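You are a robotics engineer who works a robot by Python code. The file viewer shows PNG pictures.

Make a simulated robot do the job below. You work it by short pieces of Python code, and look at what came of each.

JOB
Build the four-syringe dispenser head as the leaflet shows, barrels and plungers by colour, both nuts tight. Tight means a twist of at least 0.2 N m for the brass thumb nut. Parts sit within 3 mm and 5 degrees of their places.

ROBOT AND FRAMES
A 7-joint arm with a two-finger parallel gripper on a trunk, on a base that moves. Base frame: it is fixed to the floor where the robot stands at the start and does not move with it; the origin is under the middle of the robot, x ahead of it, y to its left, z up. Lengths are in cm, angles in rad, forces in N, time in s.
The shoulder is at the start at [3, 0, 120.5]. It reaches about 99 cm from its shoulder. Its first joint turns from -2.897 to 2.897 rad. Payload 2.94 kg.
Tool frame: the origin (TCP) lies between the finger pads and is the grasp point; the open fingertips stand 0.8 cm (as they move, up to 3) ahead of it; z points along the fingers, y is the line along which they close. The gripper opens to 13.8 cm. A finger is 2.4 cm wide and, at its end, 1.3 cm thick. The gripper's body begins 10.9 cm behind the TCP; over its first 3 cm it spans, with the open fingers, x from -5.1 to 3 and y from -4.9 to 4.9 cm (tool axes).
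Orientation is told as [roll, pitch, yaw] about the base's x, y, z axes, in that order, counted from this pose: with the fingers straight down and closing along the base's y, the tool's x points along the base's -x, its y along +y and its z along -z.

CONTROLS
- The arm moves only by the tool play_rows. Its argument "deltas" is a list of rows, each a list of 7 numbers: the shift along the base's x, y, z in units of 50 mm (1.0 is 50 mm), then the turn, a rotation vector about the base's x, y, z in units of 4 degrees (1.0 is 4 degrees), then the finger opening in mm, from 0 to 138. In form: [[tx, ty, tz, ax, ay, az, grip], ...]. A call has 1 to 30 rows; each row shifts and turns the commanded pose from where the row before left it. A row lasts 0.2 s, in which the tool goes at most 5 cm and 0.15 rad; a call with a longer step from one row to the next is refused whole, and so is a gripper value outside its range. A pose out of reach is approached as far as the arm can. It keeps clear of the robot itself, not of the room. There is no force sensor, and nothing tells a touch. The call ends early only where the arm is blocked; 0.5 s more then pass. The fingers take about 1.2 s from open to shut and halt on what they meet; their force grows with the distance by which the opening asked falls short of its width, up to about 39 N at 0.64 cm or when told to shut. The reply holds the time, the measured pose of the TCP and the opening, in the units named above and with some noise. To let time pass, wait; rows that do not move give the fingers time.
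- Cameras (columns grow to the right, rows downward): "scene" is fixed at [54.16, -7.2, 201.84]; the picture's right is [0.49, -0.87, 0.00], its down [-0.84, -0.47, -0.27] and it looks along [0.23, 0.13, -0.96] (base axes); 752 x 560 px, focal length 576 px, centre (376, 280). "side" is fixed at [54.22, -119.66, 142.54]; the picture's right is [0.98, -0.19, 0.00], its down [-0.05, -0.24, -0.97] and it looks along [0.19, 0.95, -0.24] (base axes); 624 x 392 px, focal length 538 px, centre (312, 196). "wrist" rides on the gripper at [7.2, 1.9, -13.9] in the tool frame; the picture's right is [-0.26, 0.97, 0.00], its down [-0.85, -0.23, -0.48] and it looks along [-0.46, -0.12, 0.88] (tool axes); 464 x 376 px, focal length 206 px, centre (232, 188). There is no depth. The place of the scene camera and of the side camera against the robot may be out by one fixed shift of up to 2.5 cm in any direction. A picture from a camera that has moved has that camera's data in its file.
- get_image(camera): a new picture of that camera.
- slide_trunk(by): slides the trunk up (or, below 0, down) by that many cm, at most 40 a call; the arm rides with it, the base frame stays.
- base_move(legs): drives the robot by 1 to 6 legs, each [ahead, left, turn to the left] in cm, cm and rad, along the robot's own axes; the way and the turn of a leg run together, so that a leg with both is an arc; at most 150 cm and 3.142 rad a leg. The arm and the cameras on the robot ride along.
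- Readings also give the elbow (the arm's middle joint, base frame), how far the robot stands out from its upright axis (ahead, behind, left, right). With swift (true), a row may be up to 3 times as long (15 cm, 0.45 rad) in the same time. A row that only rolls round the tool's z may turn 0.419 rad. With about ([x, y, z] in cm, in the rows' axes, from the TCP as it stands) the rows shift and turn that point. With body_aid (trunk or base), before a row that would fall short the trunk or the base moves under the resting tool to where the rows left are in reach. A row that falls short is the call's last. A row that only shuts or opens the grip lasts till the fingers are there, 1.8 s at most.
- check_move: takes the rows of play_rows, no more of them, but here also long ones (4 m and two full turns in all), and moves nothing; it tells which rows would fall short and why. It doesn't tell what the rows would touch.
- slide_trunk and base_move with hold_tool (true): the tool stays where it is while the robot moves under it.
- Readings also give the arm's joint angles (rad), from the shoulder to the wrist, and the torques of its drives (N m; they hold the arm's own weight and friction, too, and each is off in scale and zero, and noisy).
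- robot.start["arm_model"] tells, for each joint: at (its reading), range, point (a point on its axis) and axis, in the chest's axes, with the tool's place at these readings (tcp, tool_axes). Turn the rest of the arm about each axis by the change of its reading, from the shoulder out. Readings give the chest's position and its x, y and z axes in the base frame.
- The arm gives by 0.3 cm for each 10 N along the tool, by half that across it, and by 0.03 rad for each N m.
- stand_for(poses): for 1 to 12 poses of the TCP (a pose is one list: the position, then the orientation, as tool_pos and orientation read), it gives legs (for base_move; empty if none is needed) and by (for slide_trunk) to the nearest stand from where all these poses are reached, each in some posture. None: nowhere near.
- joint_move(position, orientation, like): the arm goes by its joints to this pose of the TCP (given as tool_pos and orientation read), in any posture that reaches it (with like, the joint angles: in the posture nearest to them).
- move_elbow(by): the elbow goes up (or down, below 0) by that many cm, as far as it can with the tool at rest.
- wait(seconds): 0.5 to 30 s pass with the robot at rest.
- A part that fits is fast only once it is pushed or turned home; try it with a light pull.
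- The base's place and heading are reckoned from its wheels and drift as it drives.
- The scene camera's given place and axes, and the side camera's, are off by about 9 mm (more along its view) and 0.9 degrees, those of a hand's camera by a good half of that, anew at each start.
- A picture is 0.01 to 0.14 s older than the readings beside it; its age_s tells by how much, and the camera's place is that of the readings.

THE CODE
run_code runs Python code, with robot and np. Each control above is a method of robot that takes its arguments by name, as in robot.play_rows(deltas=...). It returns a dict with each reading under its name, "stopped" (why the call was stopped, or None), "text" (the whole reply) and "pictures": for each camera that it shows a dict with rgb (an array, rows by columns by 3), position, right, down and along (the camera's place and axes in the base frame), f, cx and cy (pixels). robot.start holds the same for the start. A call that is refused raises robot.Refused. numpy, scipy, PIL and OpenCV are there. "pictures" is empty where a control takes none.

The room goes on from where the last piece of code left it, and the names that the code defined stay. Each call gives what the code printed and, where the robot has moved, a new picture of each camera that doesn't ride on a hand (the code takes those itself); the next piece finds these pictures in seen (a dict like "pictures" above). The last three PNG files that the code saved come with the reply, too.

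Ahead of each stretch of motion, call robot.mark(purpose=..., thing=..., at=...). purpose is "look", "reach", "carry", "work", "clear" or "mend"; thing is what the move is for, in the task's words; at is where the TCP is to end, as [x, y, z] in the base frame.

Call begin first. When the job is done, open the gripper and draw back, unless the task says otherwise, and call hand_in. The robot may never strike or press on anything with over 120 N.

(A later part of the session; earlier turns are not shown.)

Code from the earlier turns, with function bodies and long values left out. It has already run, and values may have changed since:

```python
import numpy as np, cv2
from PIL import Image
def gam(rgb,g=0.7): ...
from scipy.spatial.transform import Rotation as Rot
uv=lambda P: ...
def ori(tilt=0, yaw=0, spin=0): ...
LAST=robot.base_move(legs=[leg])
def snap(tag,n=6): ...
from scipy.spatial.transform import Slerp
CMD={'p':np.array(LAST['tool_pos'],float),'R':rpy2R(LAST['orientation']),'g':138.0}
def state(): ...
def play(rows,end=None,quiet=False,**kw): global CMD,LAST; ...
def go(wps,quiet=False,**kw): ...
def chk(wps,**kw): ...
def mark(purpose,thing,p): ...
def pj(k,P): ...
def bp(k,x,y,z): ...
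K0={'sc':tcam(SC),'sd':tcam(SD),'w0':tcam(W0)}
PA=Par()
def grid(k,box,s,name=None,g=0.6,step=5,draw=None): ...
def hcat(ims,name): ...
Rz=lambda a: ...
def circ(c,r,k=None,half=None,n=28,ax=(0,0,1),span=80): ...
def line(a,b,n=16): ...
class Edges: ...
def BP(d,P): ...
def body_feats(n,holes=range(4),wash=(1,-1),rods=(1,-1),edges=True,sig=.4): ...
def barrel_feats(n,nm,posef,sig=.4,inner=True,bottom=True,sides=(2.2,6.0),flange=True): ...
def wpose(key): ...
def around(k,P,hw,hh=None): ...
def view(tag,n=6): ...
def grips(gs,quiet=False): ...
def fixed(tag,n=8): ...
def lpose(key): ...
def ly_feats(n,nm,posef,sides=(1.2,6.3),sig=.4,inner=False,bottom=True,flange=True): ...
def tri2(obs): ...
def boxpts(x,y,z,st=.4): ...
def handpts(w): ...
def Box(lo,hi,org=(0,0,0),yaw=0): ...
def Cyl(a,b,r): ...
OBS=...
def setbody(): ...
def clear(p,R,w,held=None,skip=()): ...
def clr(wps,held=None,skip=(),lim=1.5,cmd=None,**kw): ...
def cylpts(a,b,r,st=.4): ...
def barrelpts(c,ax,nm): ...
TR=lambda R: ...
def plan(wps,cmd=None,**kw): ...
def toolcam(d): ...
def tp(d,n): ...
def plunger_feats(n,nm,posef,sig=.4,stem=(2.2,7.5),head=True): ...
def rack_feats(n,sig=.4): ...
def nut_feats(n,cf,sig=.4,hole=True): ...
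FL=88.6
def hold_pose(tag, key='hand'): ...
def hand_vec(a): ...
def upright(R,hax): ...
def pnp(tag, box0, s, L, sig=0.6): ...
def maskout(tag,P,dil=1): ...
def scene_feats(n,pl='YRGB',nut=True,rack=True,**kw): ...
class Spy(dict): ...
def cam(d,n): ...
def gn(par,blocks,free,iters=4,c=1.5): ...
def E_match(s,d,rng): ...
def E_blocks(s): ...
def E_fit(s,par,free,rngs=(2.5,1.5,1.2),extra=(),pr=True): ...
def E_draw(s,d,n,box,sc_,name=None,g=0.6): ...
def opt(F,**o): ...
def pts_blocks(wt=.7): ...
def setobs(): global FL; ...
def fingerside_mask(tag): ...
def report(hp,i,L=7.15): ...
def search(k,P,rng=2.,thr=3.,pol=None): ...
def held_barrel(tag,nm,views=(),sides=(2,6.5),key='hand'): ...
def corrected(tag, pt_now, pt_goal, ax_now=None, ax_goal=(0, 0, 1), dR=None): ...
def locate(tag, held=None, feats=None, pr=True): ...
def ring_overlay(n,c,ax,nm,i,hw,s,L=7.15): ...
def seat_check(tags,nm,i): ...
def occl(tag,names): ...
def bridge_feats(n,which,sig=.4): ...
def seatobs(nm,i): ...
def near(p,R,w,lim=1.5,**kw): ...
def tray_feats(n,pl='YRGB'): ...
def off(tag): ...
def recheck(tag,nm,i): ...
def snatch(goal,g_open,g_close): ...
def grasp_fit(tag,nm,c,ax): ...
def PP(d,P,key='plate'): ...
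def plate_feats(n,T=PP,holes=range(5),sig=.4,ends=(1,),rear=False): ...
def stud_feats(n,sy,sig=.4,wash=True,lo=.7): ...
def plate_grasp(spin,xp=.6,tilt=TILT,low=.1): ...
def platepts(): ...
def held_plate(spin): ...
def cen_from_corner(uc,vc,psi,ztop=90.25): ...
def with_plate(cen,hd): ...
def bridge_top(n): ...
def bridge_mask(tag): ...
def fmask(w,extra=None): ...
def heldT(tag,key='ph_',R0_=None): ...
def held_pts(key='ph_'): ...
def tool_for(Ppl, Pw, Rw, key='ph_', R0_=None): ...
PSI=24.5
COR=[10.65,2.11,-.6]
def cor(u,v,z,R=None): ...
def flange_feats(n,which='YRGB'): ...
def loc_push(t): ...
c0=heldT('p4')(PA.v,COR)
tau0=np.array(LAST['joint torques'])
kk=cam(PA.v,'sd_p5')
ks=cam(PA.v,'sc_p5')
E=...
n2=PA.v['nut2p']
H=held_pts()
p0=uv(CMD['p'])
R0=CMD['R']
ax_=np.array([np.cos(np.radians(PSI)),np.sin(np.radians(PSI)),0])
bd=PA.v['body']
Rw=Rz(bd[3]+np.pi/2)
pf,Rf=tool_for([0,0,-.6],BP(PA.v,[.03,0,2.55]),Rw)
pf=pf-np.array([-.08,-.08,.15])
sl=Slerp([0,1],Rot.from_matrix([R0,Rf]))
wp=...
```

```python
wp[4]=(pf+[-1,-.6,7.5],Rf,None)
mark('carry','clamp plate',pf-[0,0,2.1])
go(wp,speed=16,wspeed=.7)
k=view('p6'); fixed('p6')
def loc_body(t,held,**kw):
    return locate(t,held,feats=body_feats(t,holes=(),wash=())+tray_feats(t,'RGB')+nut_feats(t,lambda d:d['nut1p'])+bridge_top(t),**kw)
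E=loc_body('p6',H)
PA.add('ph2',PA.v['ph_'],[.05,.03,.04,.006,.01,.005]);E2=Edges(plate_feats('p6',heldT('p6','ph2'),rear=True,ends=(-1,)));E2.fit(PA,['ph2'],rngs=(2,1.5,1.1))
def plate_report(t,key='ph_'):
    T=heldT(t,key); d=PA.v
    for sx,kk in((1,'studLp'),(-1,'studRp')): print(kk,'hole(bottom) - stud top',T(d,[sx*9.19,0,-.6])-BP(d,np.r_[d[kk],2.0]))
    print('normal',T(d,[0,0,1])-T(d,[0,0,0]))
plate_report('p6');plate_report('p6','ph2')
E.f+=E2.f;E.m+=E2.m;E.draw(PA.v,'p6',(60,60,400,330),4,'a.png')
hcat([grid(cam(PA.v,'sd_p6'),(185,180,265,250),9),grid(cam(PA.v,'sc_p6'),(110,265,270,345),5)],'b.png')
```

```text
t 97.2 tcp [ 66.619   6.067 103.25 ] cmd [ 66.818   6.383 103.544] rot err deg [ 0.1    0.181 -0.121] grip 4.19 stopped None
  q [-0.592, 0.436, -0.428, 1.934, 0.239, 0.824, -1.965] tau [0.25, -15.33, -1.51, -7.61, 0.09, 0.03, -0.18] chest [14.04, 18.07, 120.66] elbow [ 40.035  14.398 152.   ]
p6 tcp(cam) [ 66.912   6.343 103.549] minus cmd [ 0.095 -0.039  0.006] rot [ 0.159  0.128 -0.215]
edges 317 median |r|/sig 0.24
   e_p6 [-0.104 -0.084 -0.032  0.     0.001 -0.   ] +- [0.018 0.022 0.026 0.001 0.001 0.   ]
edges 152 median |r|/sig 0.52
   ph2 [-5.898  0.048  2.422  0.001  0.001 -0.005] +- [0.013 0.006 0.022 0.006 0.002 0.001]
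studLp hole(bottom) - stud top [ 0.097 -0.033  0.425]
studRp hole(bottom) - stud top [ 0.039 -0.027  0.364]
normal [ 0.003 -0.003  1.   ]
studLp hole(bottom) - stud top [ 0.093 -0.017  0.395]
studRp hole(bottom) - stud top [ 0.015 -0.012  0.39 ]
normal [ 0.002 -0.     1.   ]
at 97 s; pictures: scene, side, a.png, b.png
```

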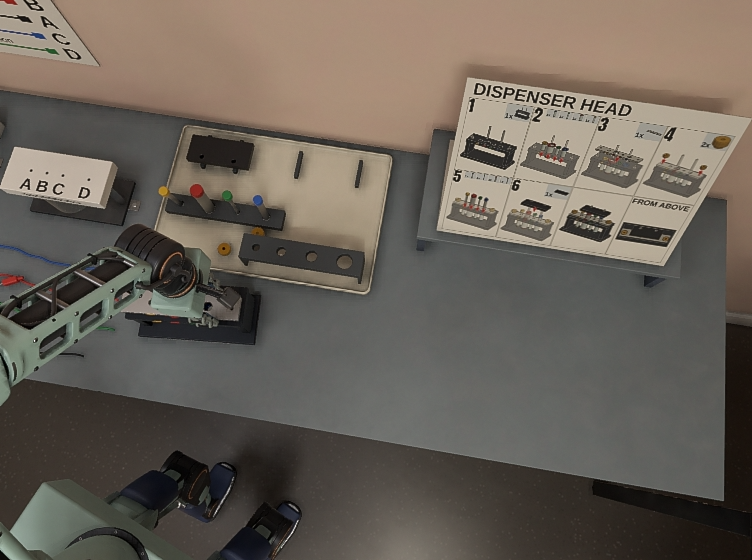

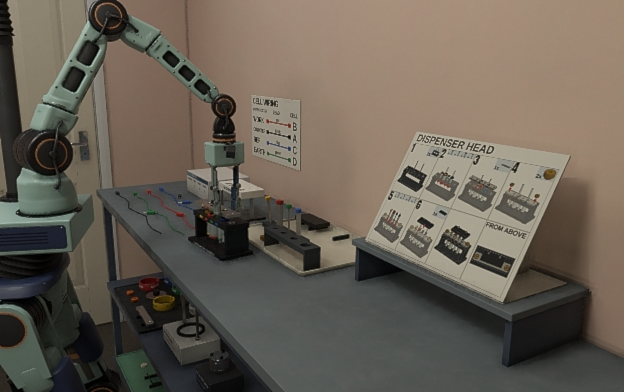

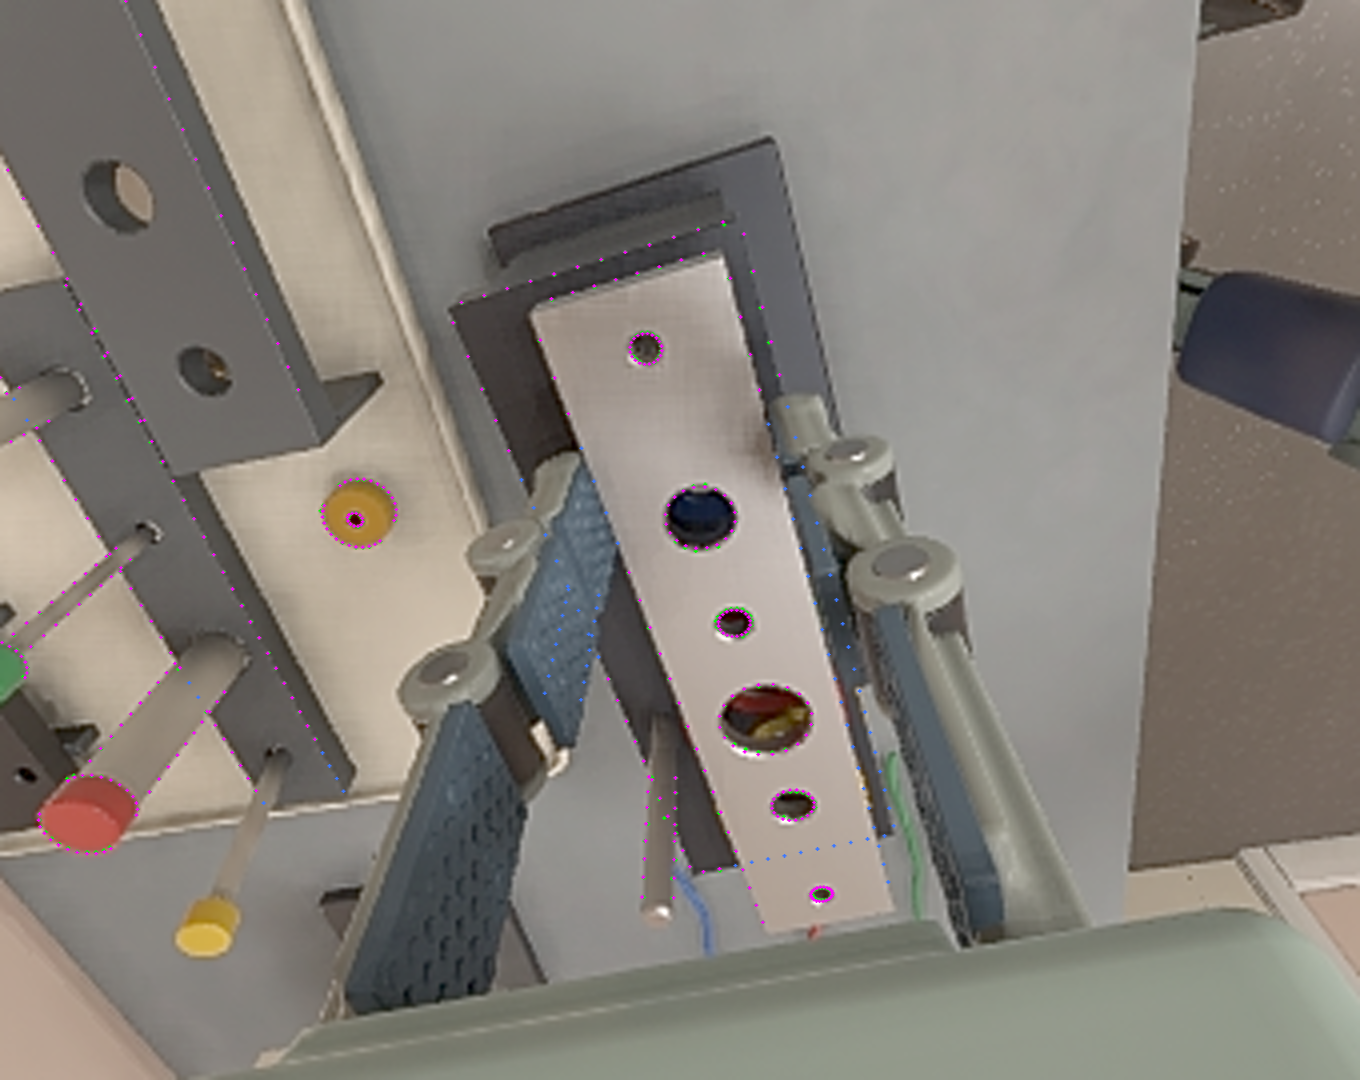

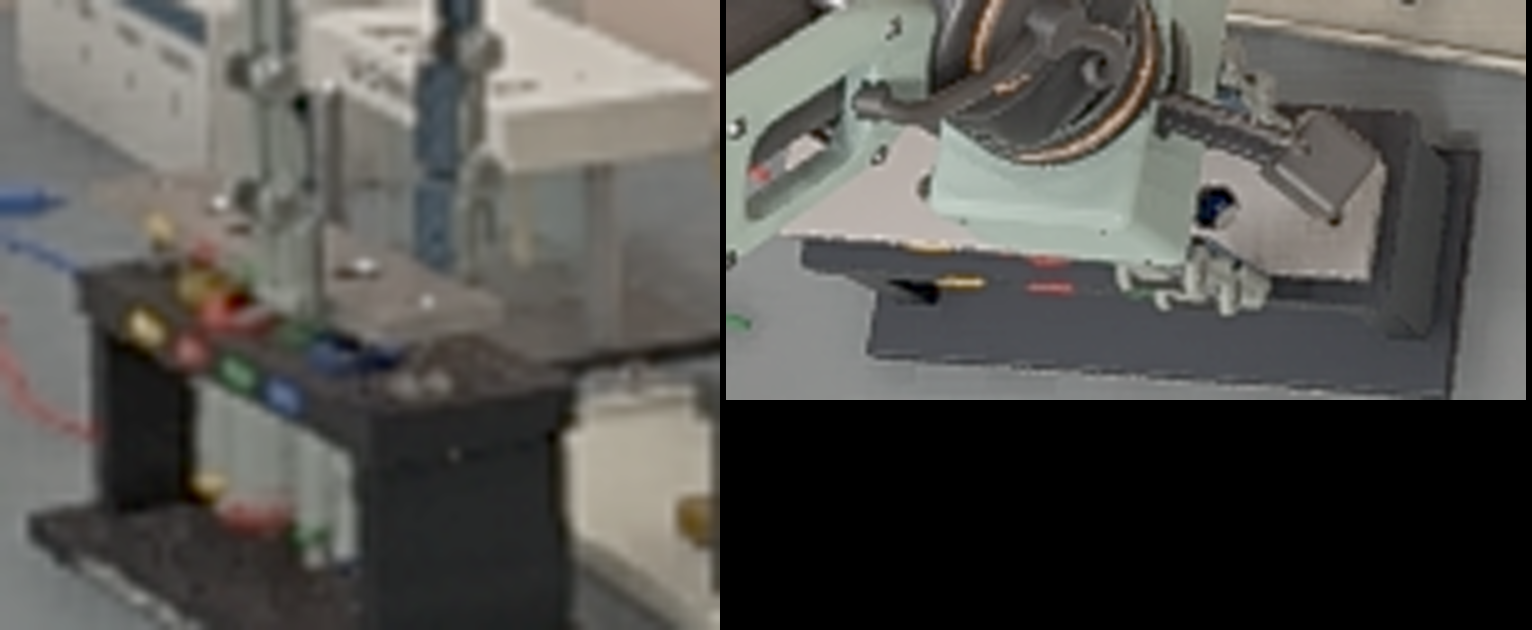

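```python
PA.v['ph_']=(PA.v['ph_']+PA.v['ph2'])/2; H=held_pts()
T=heldT('p6'); d=PA.v; cen=T(d,[0,0,-.6]); goal=BP(d,[.04,0,2.2])
pn,Rn=corrected('p6',cen,goal,dR=Rz(np.radians(.22)))
go([(pn,Rn,None,1.0),(pn-[0,0,.7],Rn,None)],speed=2)
k=view('p7'); E=loc_body('p7',H)
PA.add('ph2',PA.v['ph_'],[.1,.05,.1,.006,.05,.01]);E2=Edges(plate_feats('p7',heldT('p7','ph2'),rear=True,ends=(-1,)));E2.fit(PA,['ph2'],rngs=(3,1.5,1.1));print(PA.v['ph_'])
plate_report('p7','ph2')
hcat([grid(K0['p6'],(185,115,305,300),6),grid(K0['p7'],(185,115,305,300),6)],'a.png')
```

```text
t 98.4 tcp [ 66.622   6.162 102.39 ] cmd [ 66.777   6.405 102.65 ] rot err deg [-0.078  0.224  0.06 ] grip 4.19 stopped None
  q [-0.586, 0.45, -0.419, 1.941, 0.243, 0.803, -1.974] tau [0.1, -15.65, -1.44, -7.33, -0.02, -0.06, -0.16] chest [14.05, 18.07, 120.66] elbow [ 40.564  14.067 151.4  ]
p7 tcp(cam) [ 66.929   6.245 102.685] minus cmd [ 0.152 -0.16   0.035] rot [-0.008  0.243  0.025]
edges 309 median |r|/sig 0.25
   e_p7 [-0.165  0.003  0.036  0.001 -0.002  0.001] +- [0.017 0.021 0.026 0.001 0.001 0.   ]
edges 152 median |r|/sig 0.58
   ph2 [-5.9    0.045  2.44   0.002 -0.    -0.004] +- [0.016 0.007 0.027 0.006 0.002 0.001]
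[-5.889  0.042  2.421  0.    -0.    -0.006]
studLp hole(bottom) - stud top [-0.047 -0.035 -0.432]
studRp hole(bottom) - stud top [ 0.021 -0.018 -0.421]
normal [0.001 0.001 1.   ]
at 98 s; pictures: scene, side, a.png
```

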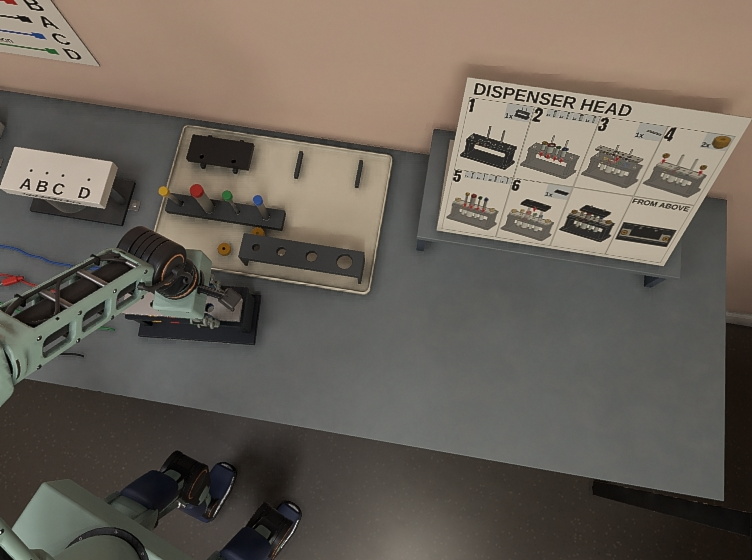

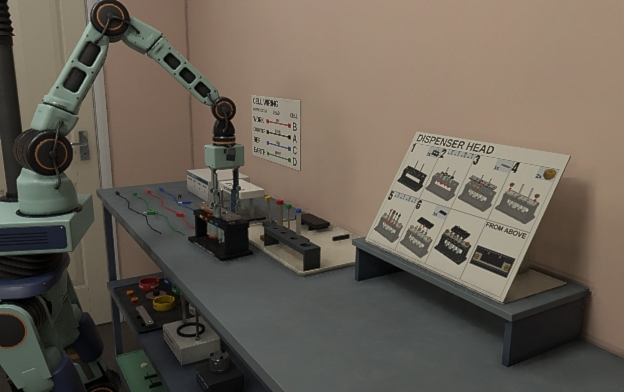

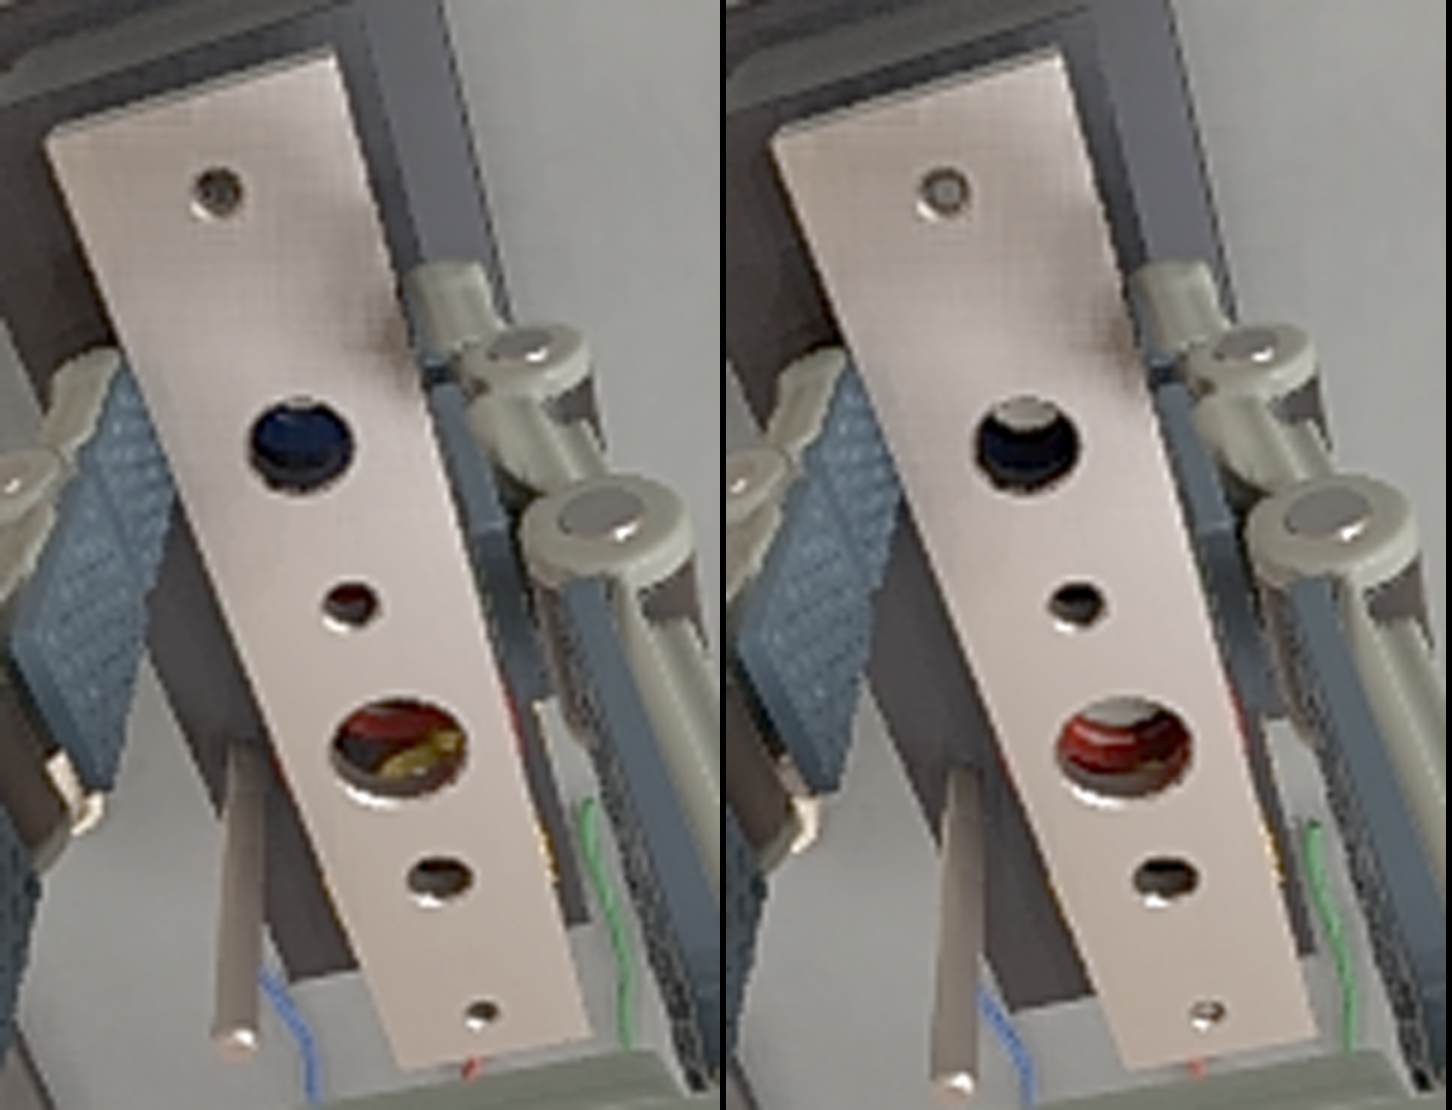

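```python
go([(uv(CMD['p'])+[0,.02,-1.12],None,None)],speed=2.5,quiet=True)
p,R=tp(PA.v,'p7'); print(near(p-[0,0,1.12],R,5.0))
mark('clear','clamp plate',p+[0,0,6])
grips([50,50,50])
k=view('p8'); K0['p8']['mask']|=maskout('p8',PP({'plate':np.r_[BP(PA.v,[0,0,1.1]),bd[3]+np.pi/2]},platepts())); E=loc_body('p8',None); K0['p8']['mask']=fmask(5.0)
PA.add('plate',np.r_[BP(PA.v,[0.04,0,1.1]),bd[3]+np.pi/2],[.15,.15,.3,.01])
E2=Edges(plate_feats('p8',rear=True,ends=(-1,)));E2.fit(PA,['plate'],rngs=(3,1.5,1.1)); print(PA.v['plate'][:3]-bd[:3],PA.v['plate'][3]-bd[3]-np.pi/2)
E.f+=E2.f;E.m+=E2.m;E.draw(PA.v,'p8',(130,80,350,320),5,'a.png')
```

```text
[(0.59, 'f-', 'body'), (0.69, 'f-', 'rodR'), (1.03, 'f+', 'flB')]
t 100.6 tcp [ 66.636   6.434 101.33 ] cmd [ 66.777   6.425 101.53 ] rot err deg [-0.078  0.224  0.06 ] grip 4.98 stopped None
  q [-0.578, 0.469, -0.408, 1.95, 0.253, 0.775, -1.981] tau [0.37, -15.07, -1.34, -6.71, -0.12, -0.05, -0.13] chest [14.03, 18.06, 120.66] elbow [ 41.072  14.148 151.39 ]
p8 tcp(cam) [ 66.869   6.288 101.649] minus cmd [ 0.092 -0.137  0.119] rot [-0.001  0.126  0.075]
edges 298 median |r|/sig 0.26
   e_p8 [-0.096  0.043 -0.02   0.001  0.    -0.   ] +- [0.016 0.019 0.024 0.001 0.001 0.   ]
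edges 160 median |r|/sig 0.61
   plate [66.211 12.223 99.402  1.667] +- [0.006 0.012 0.017 0.001]
[0.038 0.072 1.29 ] 0.005010423805398956
at 101 s; pictures: scene, side, a.png
```

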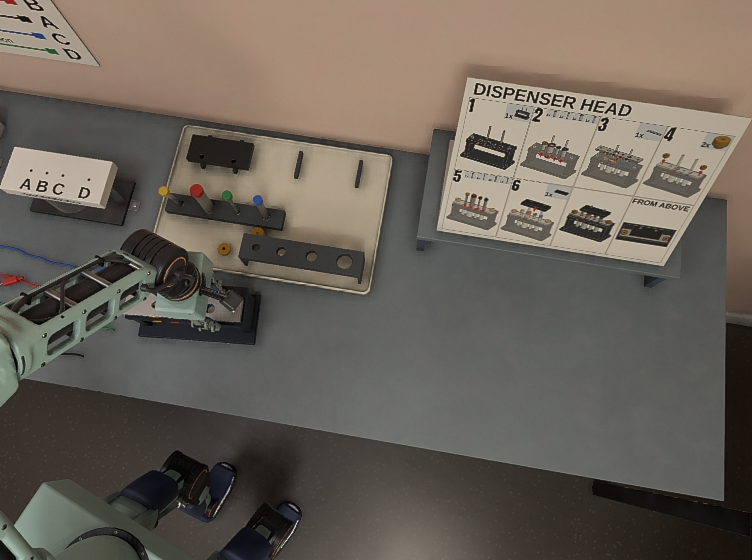

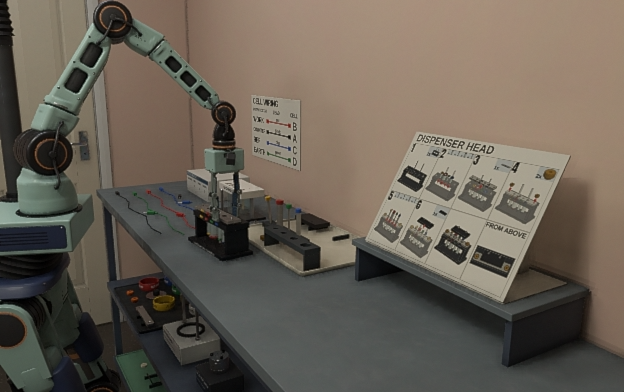

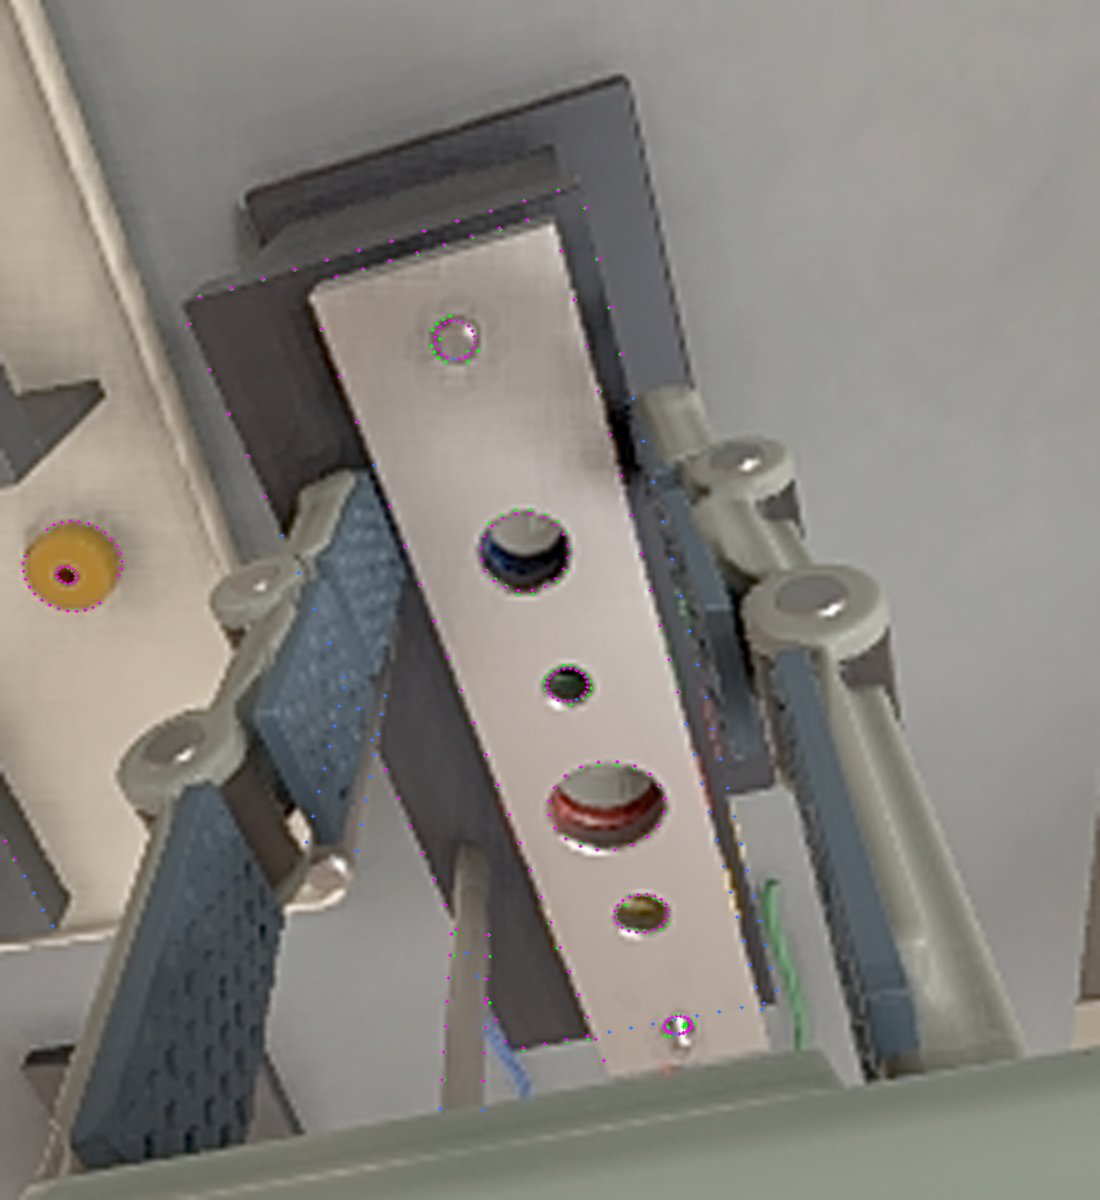

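```python
pl=PA.v['plate']; OBS['plate']=Box((-10.65,-2.11,-.62),(10.65,2.11,0),pl[:3],pl[3])
n1=PA.v['nut1p']; Rg=ori(0,115); pg=np.array([n1[0],n1[1],FL+.38+2.88])
p0=uv(CMD['p']); R0=CMD['R']; sl=Slerp([0,1],Rot.from_matrix([R0,Rg]))
wp=[(p0+[0,-.5,4],R0,50,10),(p0+[2,-.8,9],sl(.05).as_matrix(),50),([78,9,107],sl(.8).as_matrix(),35),(pg+[0,0,7],Rg,35),(pg+[0,0,2.6],Rg,35,9)]
clr(wp,speed=16,lim=2); print(near(pg,TR(Rg),3.5)); chk(wp+[(pg,Rg,35)],speed=16)
```

```text
15 rows; near: [((0.38, 'f-', 0), 'plate'), ((0.57, 'f-', 0), 'rodR'), ((0.76, 'f+', 0), 'body'), ((1.05, 'f+', 0), 'flB'), ((1.55, 'f-', 14), 'nut1'), ((1.64, 'f+', 14), 'bridge'), ((1.76, 'f+', 14), 'legL')]
[(0.36, 'f+', 'floor'), (0.49, 'f+', 'rimF'), (0.51, 'f+', 'nut1')]
15 every row is in reach
at 101 s; pictures: scene, side
```

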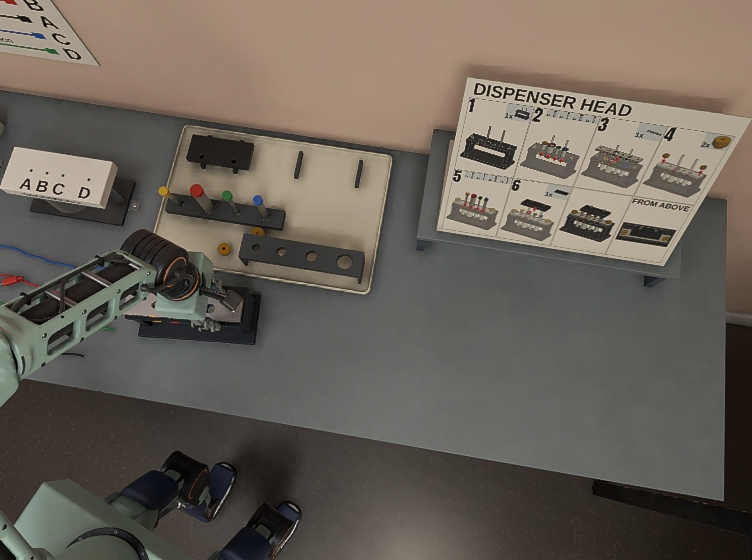

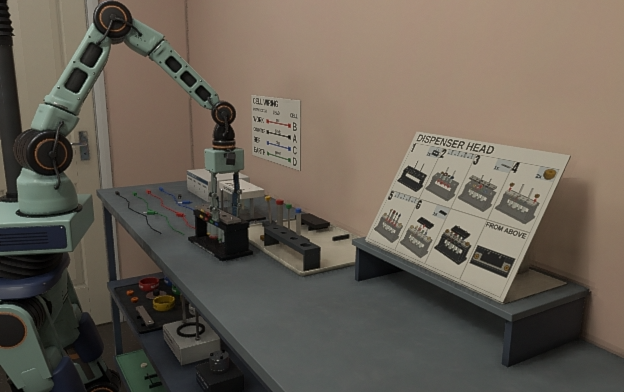

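```python
mark('reach','first thumb nut',pg)
go(wp,speed=16)
k=view('n0'); fixed('n0')
E=locate('n0',feats=body_feats('n0',holes=(),wash=())+tray_feats('n0','RGB')+bridge_top('n0')+bridge_feats('n0',['lt']))
PA.add('tmp',PA.v['nut1p'],[.2,.2,.03]);E2=Edges(nut_feats('n0',lambda d:d['tmp']));E2.fit(PA,['tmp']);print(PA.v['nut1p']); o_=off('n0');print(o_)
E.f+=E2.f;E.m+=E2.m;E.draw(PA.v,'n0',(60,40,400,310),4,'a.png')
kk=cam(PA.v,'sd_n0'); T=lambda P:PP(PA.v,P)
im=grid(kk,(188,195,258,240),16,draw=[(pj(kk,T(line([-10.65,-2.11,0],[-10.65,2.11,0],6))),(255,0,0)),(pj(kk,T(line([-10.65,-2.11,-.62],[-10.65,2.11,-.62],6))),(255,255,0)),(pj(kk,T(line([-10.65,2.11,0],[10.65,2.11,0],16))),(255,0,0)),(pj(kk,BP(PA.v,line([-2.6,-10.77,0],[4.83,-10.77,0],8))),(0,255,0))],name='b.png')
```

```text
t 104.0 tcp [80.63  10.436 94.52 ] cmd [80.763 10.497 94.74 ] rot err deg [-0.159 -0.201 -0.024] grip 3.5 stopped None
  q [-0.524, 0.874, -0.295, 1.412, 0.286, 0.895, -2.201] tau [0.14, -21.36, -2.01, -7.15, -0.03, -0.1, -0.21] chest [14.06, 18.0, 120.36] elbow [ 51.286  15.367 140.99 ]
n0 tcp(cam) [80.733 10.473 94.893] minus cmd [-0.029 -0.024  0.153] rot [-0.083 -0.11  -0.107]
edges 225 median |r|/sig 0.46
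   e_n0 [-0.02  -0.058 -0.074  0.001  0.    -0.002] +- [0.012 0.009 0.009 0.001 0.001 0.   ]
edges 40 median |r|/sig 0.61
   tmp [80.741 10.52  90.37 ] +- [0.011 0.016 0.029]
[80.763 10.497 90.372]
[-0.039 -0.061  0.09 ]
at 104 s; pictures: scene, side, a.png, b.png
```

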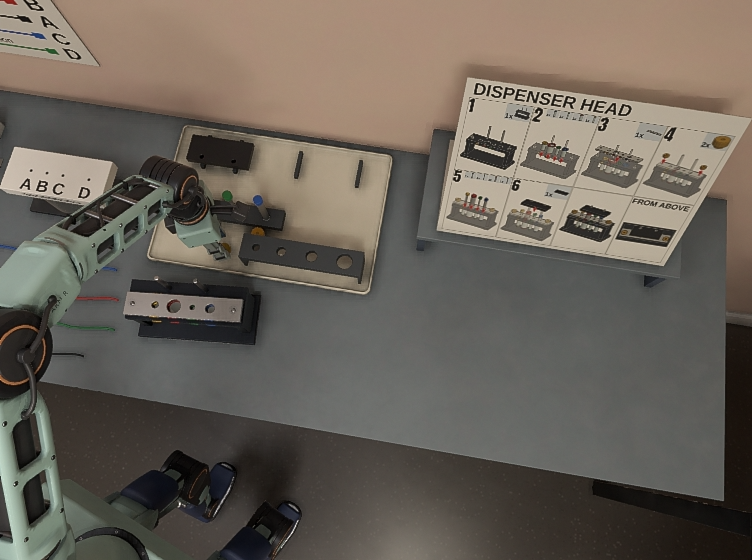

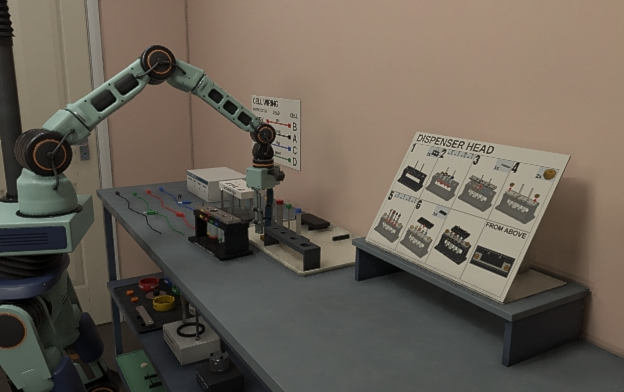

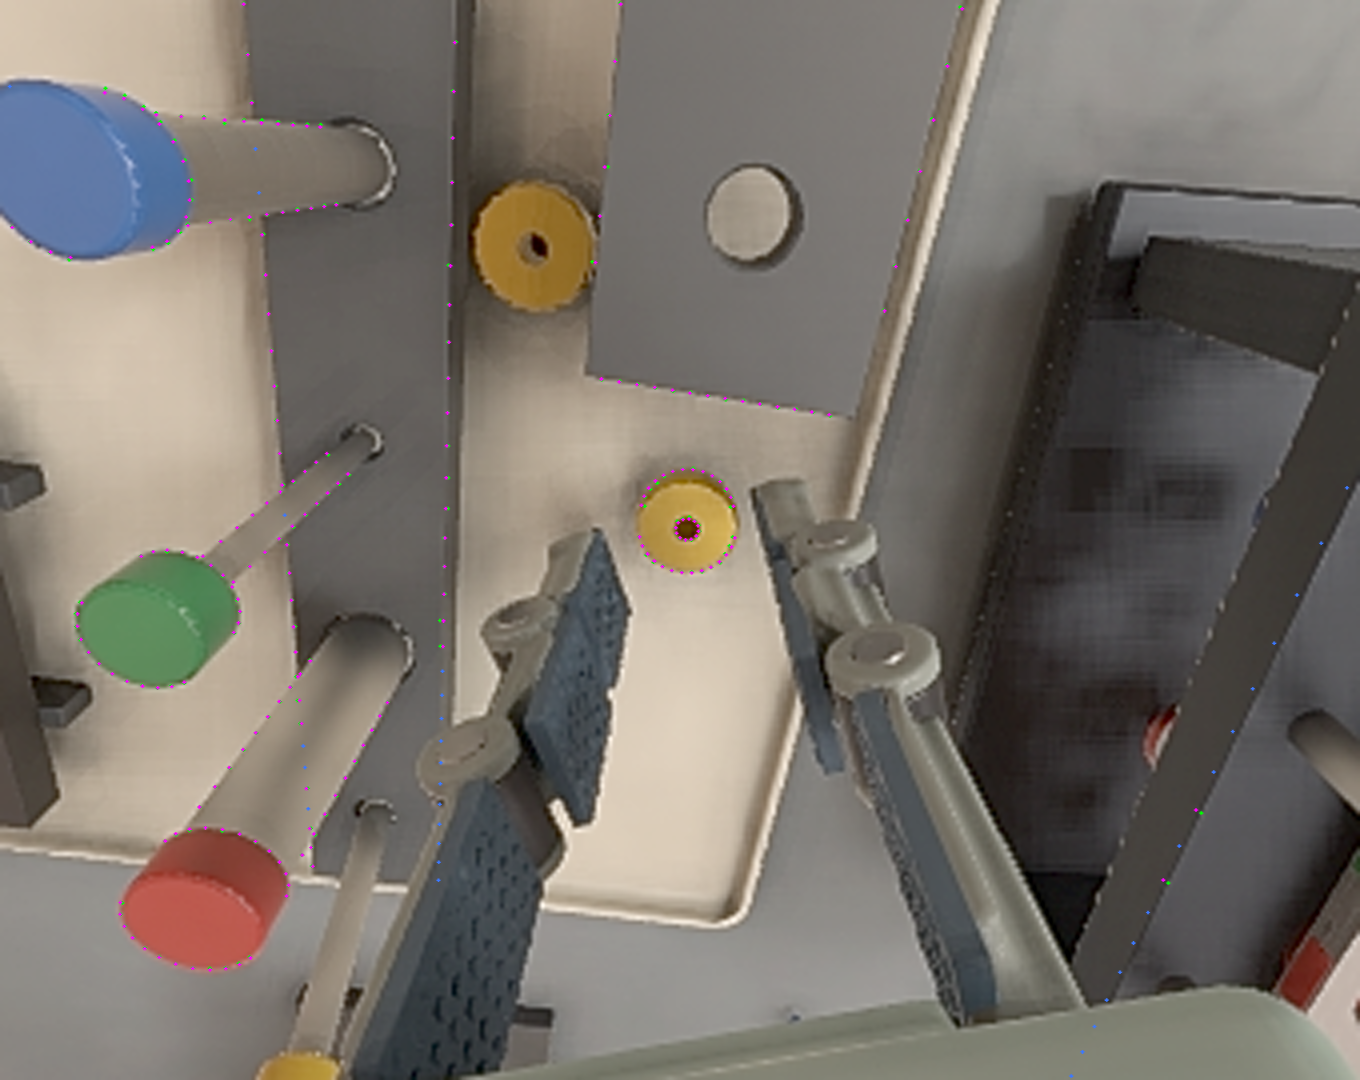

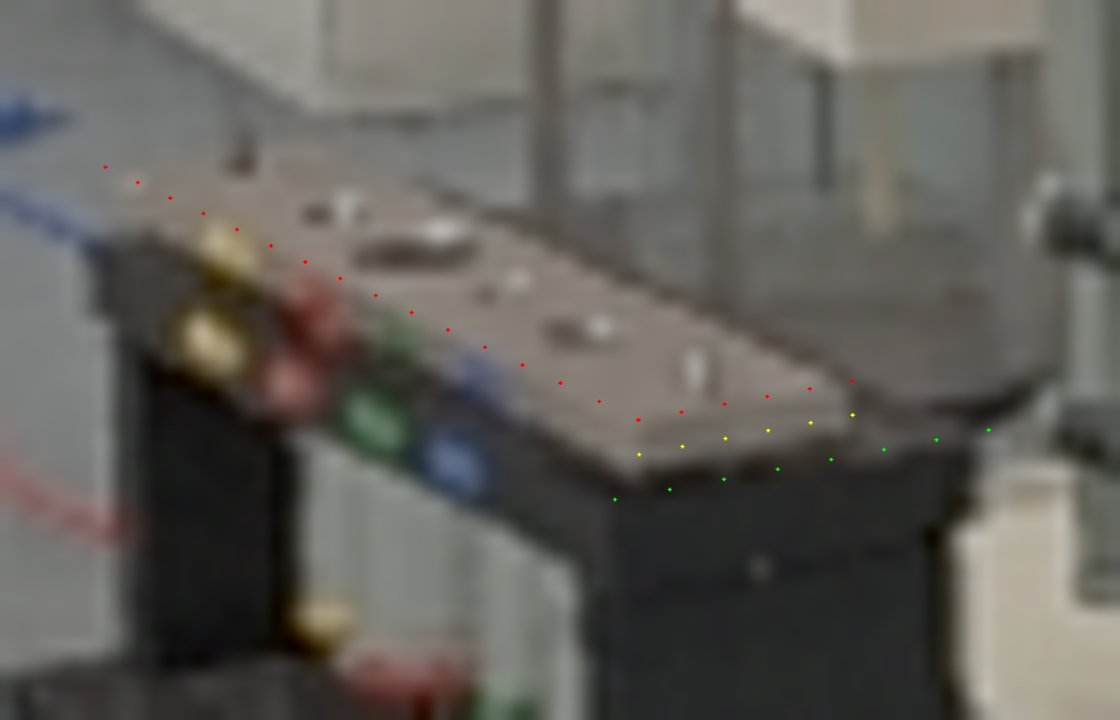

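```python
import inspect
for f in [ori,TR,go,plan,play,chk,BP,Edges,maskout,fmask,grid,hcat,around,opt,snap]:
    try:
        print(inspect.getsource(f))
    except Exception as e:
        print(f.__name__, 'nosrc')
print({k:np.round(v,3).tolist() for k,v in PA.v.items() if not k.startswith('e_')})
state()
```

```text
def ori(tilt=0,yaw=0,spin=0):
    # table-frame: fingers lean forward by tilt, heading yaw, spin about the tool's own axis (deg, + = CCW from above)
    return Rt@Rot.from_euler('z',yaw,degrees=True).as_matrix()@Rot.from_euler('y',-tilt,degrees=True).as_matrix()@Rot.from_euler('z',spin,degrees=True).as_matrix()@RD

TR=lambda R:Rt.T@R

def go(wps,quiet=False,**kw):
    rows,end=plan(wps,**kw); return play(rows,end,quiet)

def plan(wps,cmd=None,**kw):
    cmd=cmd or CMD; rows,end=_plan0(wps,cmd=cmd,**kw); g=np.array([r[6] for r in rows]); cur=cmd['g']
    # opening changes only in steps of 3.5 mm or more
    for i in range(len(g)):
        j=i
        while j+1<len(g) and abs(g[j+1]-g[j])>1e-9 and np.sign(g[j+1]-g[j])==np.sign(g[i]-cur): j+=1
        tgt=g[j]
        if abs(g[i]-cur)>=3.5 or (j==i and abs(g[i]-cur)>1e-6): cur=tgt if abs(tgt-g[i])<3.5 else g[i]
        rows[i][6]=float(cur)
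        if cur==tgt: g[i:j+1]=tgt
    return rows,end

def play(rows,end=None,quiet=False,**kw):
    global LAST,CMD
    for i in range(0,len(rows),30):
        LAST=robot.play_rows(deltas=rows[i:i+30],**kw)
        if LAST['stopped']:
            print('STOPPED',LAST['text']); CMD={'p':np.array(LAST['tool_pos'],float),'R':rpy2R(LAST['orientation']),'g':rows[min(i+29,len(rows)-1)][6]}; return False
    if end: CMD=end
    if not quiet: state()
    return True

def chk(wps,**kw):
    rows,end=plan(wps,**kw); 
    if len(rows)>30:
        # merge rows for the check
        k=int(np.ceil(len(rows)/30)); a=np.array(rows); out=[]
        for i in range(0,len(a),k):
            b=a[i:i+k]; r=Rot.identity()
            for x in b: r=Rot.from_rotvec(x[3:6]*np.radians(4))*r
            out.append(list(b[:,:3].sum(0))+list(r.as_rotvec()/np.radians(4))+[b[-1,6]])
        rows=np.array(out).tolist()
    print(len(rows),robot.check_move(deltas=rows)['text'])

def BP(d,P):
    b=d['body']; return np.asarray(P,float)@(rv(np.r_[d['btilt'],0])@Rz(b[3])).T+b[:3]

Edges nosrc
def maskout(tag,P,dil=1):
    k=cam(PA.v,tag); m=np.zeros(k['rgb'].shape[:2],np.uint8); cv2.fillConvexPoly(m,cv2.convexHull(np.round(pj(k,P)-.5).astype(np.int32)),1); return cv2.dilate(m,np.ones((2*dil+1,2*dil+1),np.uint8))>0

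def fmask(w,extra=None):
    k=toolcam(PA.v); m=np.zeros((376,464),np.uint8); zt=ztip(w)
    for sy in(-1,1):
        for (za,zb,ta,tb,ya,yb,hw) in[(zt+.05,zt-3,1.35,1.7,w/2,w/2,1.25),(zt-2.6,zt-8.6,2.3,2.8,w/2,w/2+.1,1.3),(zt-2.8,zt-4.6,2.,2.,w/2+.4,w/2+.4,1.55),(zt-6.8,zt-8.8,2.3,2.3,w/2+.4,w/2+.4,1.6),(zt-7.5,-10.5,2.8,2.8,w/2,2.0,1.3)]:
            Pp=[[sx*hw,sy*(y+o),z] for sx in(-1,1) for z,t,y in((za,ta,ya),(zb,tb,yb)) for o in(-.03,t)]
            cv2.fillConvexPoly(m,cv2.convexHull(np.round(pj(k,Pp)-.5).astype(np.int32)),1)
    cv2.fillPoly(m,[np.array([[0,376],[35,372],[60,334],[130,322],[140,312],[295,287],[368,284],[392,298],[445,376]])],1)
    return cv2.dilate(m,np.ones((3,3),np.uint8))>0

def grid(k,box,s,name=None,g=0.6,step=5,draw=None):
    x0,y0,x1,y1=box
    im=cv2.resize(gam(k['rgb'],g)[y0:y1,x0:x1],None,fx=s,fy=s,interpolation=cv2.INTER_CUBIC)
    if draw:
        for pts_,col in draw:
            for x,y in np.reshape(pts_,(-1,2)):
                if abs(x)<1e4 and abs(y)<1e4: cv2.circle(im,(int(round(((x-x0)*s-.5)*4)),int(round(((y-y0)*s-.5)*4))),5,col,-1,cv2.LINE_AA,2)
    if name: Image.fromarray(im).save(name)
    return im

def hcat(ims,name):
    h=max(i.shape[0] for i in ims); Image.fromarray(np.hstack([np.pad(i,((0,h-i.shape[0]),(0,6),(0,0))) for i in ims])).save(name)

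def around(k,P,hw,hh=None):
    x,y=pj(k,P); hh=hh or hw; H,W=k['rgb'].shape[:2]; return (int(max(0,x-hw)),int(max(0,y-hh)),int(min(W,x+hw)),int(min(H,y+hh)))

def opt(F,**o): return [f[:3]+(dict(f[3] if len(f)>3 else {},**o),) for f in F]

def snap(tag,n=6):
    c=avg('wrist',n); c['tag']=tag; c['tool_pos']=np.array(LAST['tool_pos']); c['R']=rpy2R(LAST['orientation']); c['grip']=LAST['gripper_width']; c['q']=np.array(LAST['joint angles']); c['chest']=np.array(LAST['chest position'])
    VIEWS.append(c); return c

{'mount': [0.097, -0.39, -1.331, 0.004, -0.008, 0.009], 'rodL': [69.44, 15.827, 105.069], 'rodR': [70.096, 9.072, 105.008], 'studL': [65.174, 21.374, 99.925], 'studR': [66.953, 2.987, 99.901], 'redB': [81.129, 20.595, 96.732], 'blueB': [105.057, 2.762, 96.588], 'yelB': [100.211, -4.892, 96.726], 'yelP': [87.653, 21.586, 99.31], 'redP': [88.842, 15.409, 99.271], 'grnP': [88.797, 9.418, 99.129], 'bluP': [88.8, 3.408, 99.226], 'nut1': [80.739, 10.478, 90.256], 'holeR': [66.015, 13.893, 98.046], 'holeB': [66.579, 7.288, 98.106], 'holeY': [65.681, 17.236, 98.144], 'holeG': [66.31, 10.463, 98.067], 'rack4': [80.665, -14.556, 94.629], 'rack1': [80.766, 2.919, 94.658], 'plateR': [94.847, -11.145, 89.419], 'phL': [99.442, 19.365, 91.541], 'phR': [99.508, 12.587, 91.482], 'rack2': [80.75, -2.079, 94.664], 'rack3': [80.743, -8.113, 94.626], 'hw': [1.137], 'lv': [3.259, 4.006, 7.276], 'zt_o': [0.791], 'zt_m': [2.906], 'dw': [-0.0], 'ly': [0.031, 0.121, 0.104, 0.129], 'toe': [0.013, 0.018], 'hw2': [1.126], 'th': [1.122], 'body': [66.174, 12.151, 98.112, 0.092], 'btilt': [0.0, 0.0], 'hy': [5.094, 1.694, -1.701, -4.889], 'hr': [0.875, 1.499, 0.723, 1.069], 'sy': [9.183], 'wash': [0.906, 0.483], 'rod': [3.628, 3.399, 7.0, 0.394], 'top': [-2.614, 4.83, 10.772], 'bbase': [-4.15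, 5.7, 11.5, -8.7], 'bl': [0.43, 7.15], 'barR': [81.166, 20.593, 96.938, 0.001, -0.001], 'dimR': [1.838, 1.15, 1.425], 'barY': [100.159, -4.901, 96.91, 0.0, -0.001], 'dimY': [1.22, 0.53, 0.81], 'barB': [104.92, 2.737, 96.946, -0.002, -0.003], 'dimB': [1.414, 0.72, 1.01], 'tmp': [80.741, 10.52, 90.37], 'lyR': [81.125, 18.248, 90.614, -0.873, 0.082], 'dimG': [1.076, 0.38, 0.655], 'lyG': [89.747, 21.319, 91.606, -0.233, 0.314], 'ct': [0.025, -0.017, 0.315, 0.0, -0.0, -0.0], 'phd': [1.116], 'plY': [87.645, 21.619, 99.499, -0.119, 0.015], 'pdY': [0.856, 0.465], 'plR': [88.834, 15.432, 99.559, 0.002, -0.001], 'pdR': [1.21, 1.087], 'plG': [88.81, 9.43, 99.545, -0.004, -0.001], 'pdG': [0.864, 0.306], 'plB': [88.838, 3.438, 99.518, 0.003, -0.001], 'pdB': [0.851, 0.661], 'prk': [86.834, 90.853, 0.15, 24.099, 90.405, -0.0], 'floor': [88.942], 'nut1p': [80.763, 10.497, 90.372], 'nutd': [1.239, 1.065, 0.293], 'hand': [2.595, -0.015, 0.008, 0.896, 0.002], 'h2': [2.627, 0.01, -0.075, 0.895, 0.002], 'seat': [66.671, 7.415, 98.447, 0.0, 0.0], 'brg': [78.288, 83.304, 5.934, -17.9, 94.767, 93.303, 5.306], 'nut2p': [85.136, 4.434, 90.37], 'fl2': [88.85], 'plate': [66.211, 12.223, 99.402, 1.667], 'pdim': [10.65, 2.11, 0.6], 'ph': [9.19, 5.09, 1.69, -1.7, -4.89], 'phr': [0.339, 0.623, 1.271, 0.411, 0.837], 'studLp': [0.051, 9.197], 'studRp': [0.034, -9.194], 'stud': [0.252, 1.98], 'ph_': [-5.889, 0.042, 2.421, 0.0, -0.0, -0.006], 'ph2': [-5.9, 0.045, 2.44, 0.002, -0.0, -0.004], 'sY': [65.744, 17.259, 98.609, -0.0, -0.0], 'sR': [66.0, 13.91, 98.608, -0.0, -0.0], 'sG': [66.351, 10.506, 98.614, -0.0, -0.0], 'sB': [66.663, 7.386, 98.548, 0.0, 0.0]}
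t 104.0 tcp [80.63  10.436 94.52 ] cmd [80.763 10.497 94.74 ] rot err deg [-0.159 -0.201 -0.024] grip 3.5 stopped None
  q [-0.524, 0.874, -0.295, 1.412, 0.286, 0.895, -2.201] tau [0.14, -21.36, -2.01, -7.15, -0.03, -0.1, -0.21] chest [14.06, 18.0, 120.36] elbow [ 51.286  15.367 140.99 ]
at 104 s; pictures: none, as the robot has not moved
```

```python
fixed('n0')
Image.fromarray(cv2.resize(gam(K0['n0']['rgb'],.6),None,fx=2.5,fy=2.5,interpolation=cv2.INTER_CUBIC)).save('a.png')
Image.fromarray(cv2.resize(gam(K0['sc_n0']['rgb'],.7),None,fx=1.6,fy=1.6,interpolation=cv2.INTER_CUBIC)).save('b.png')
Image.fromarray(cv2.resize(gam(K0['sd_n0']['rgb'],.7),None,fx=2,fy=2,interpolation=cv2.INTER_CUBIC)).save('c.png')
print(o_, pg if 'pg' in globals() else None)
```

```text
[-0.039 -0.061  0.09 ] [80.763 10.497 92.14 ]
at 104 s; pictures: a.png, b.png, c.png
```

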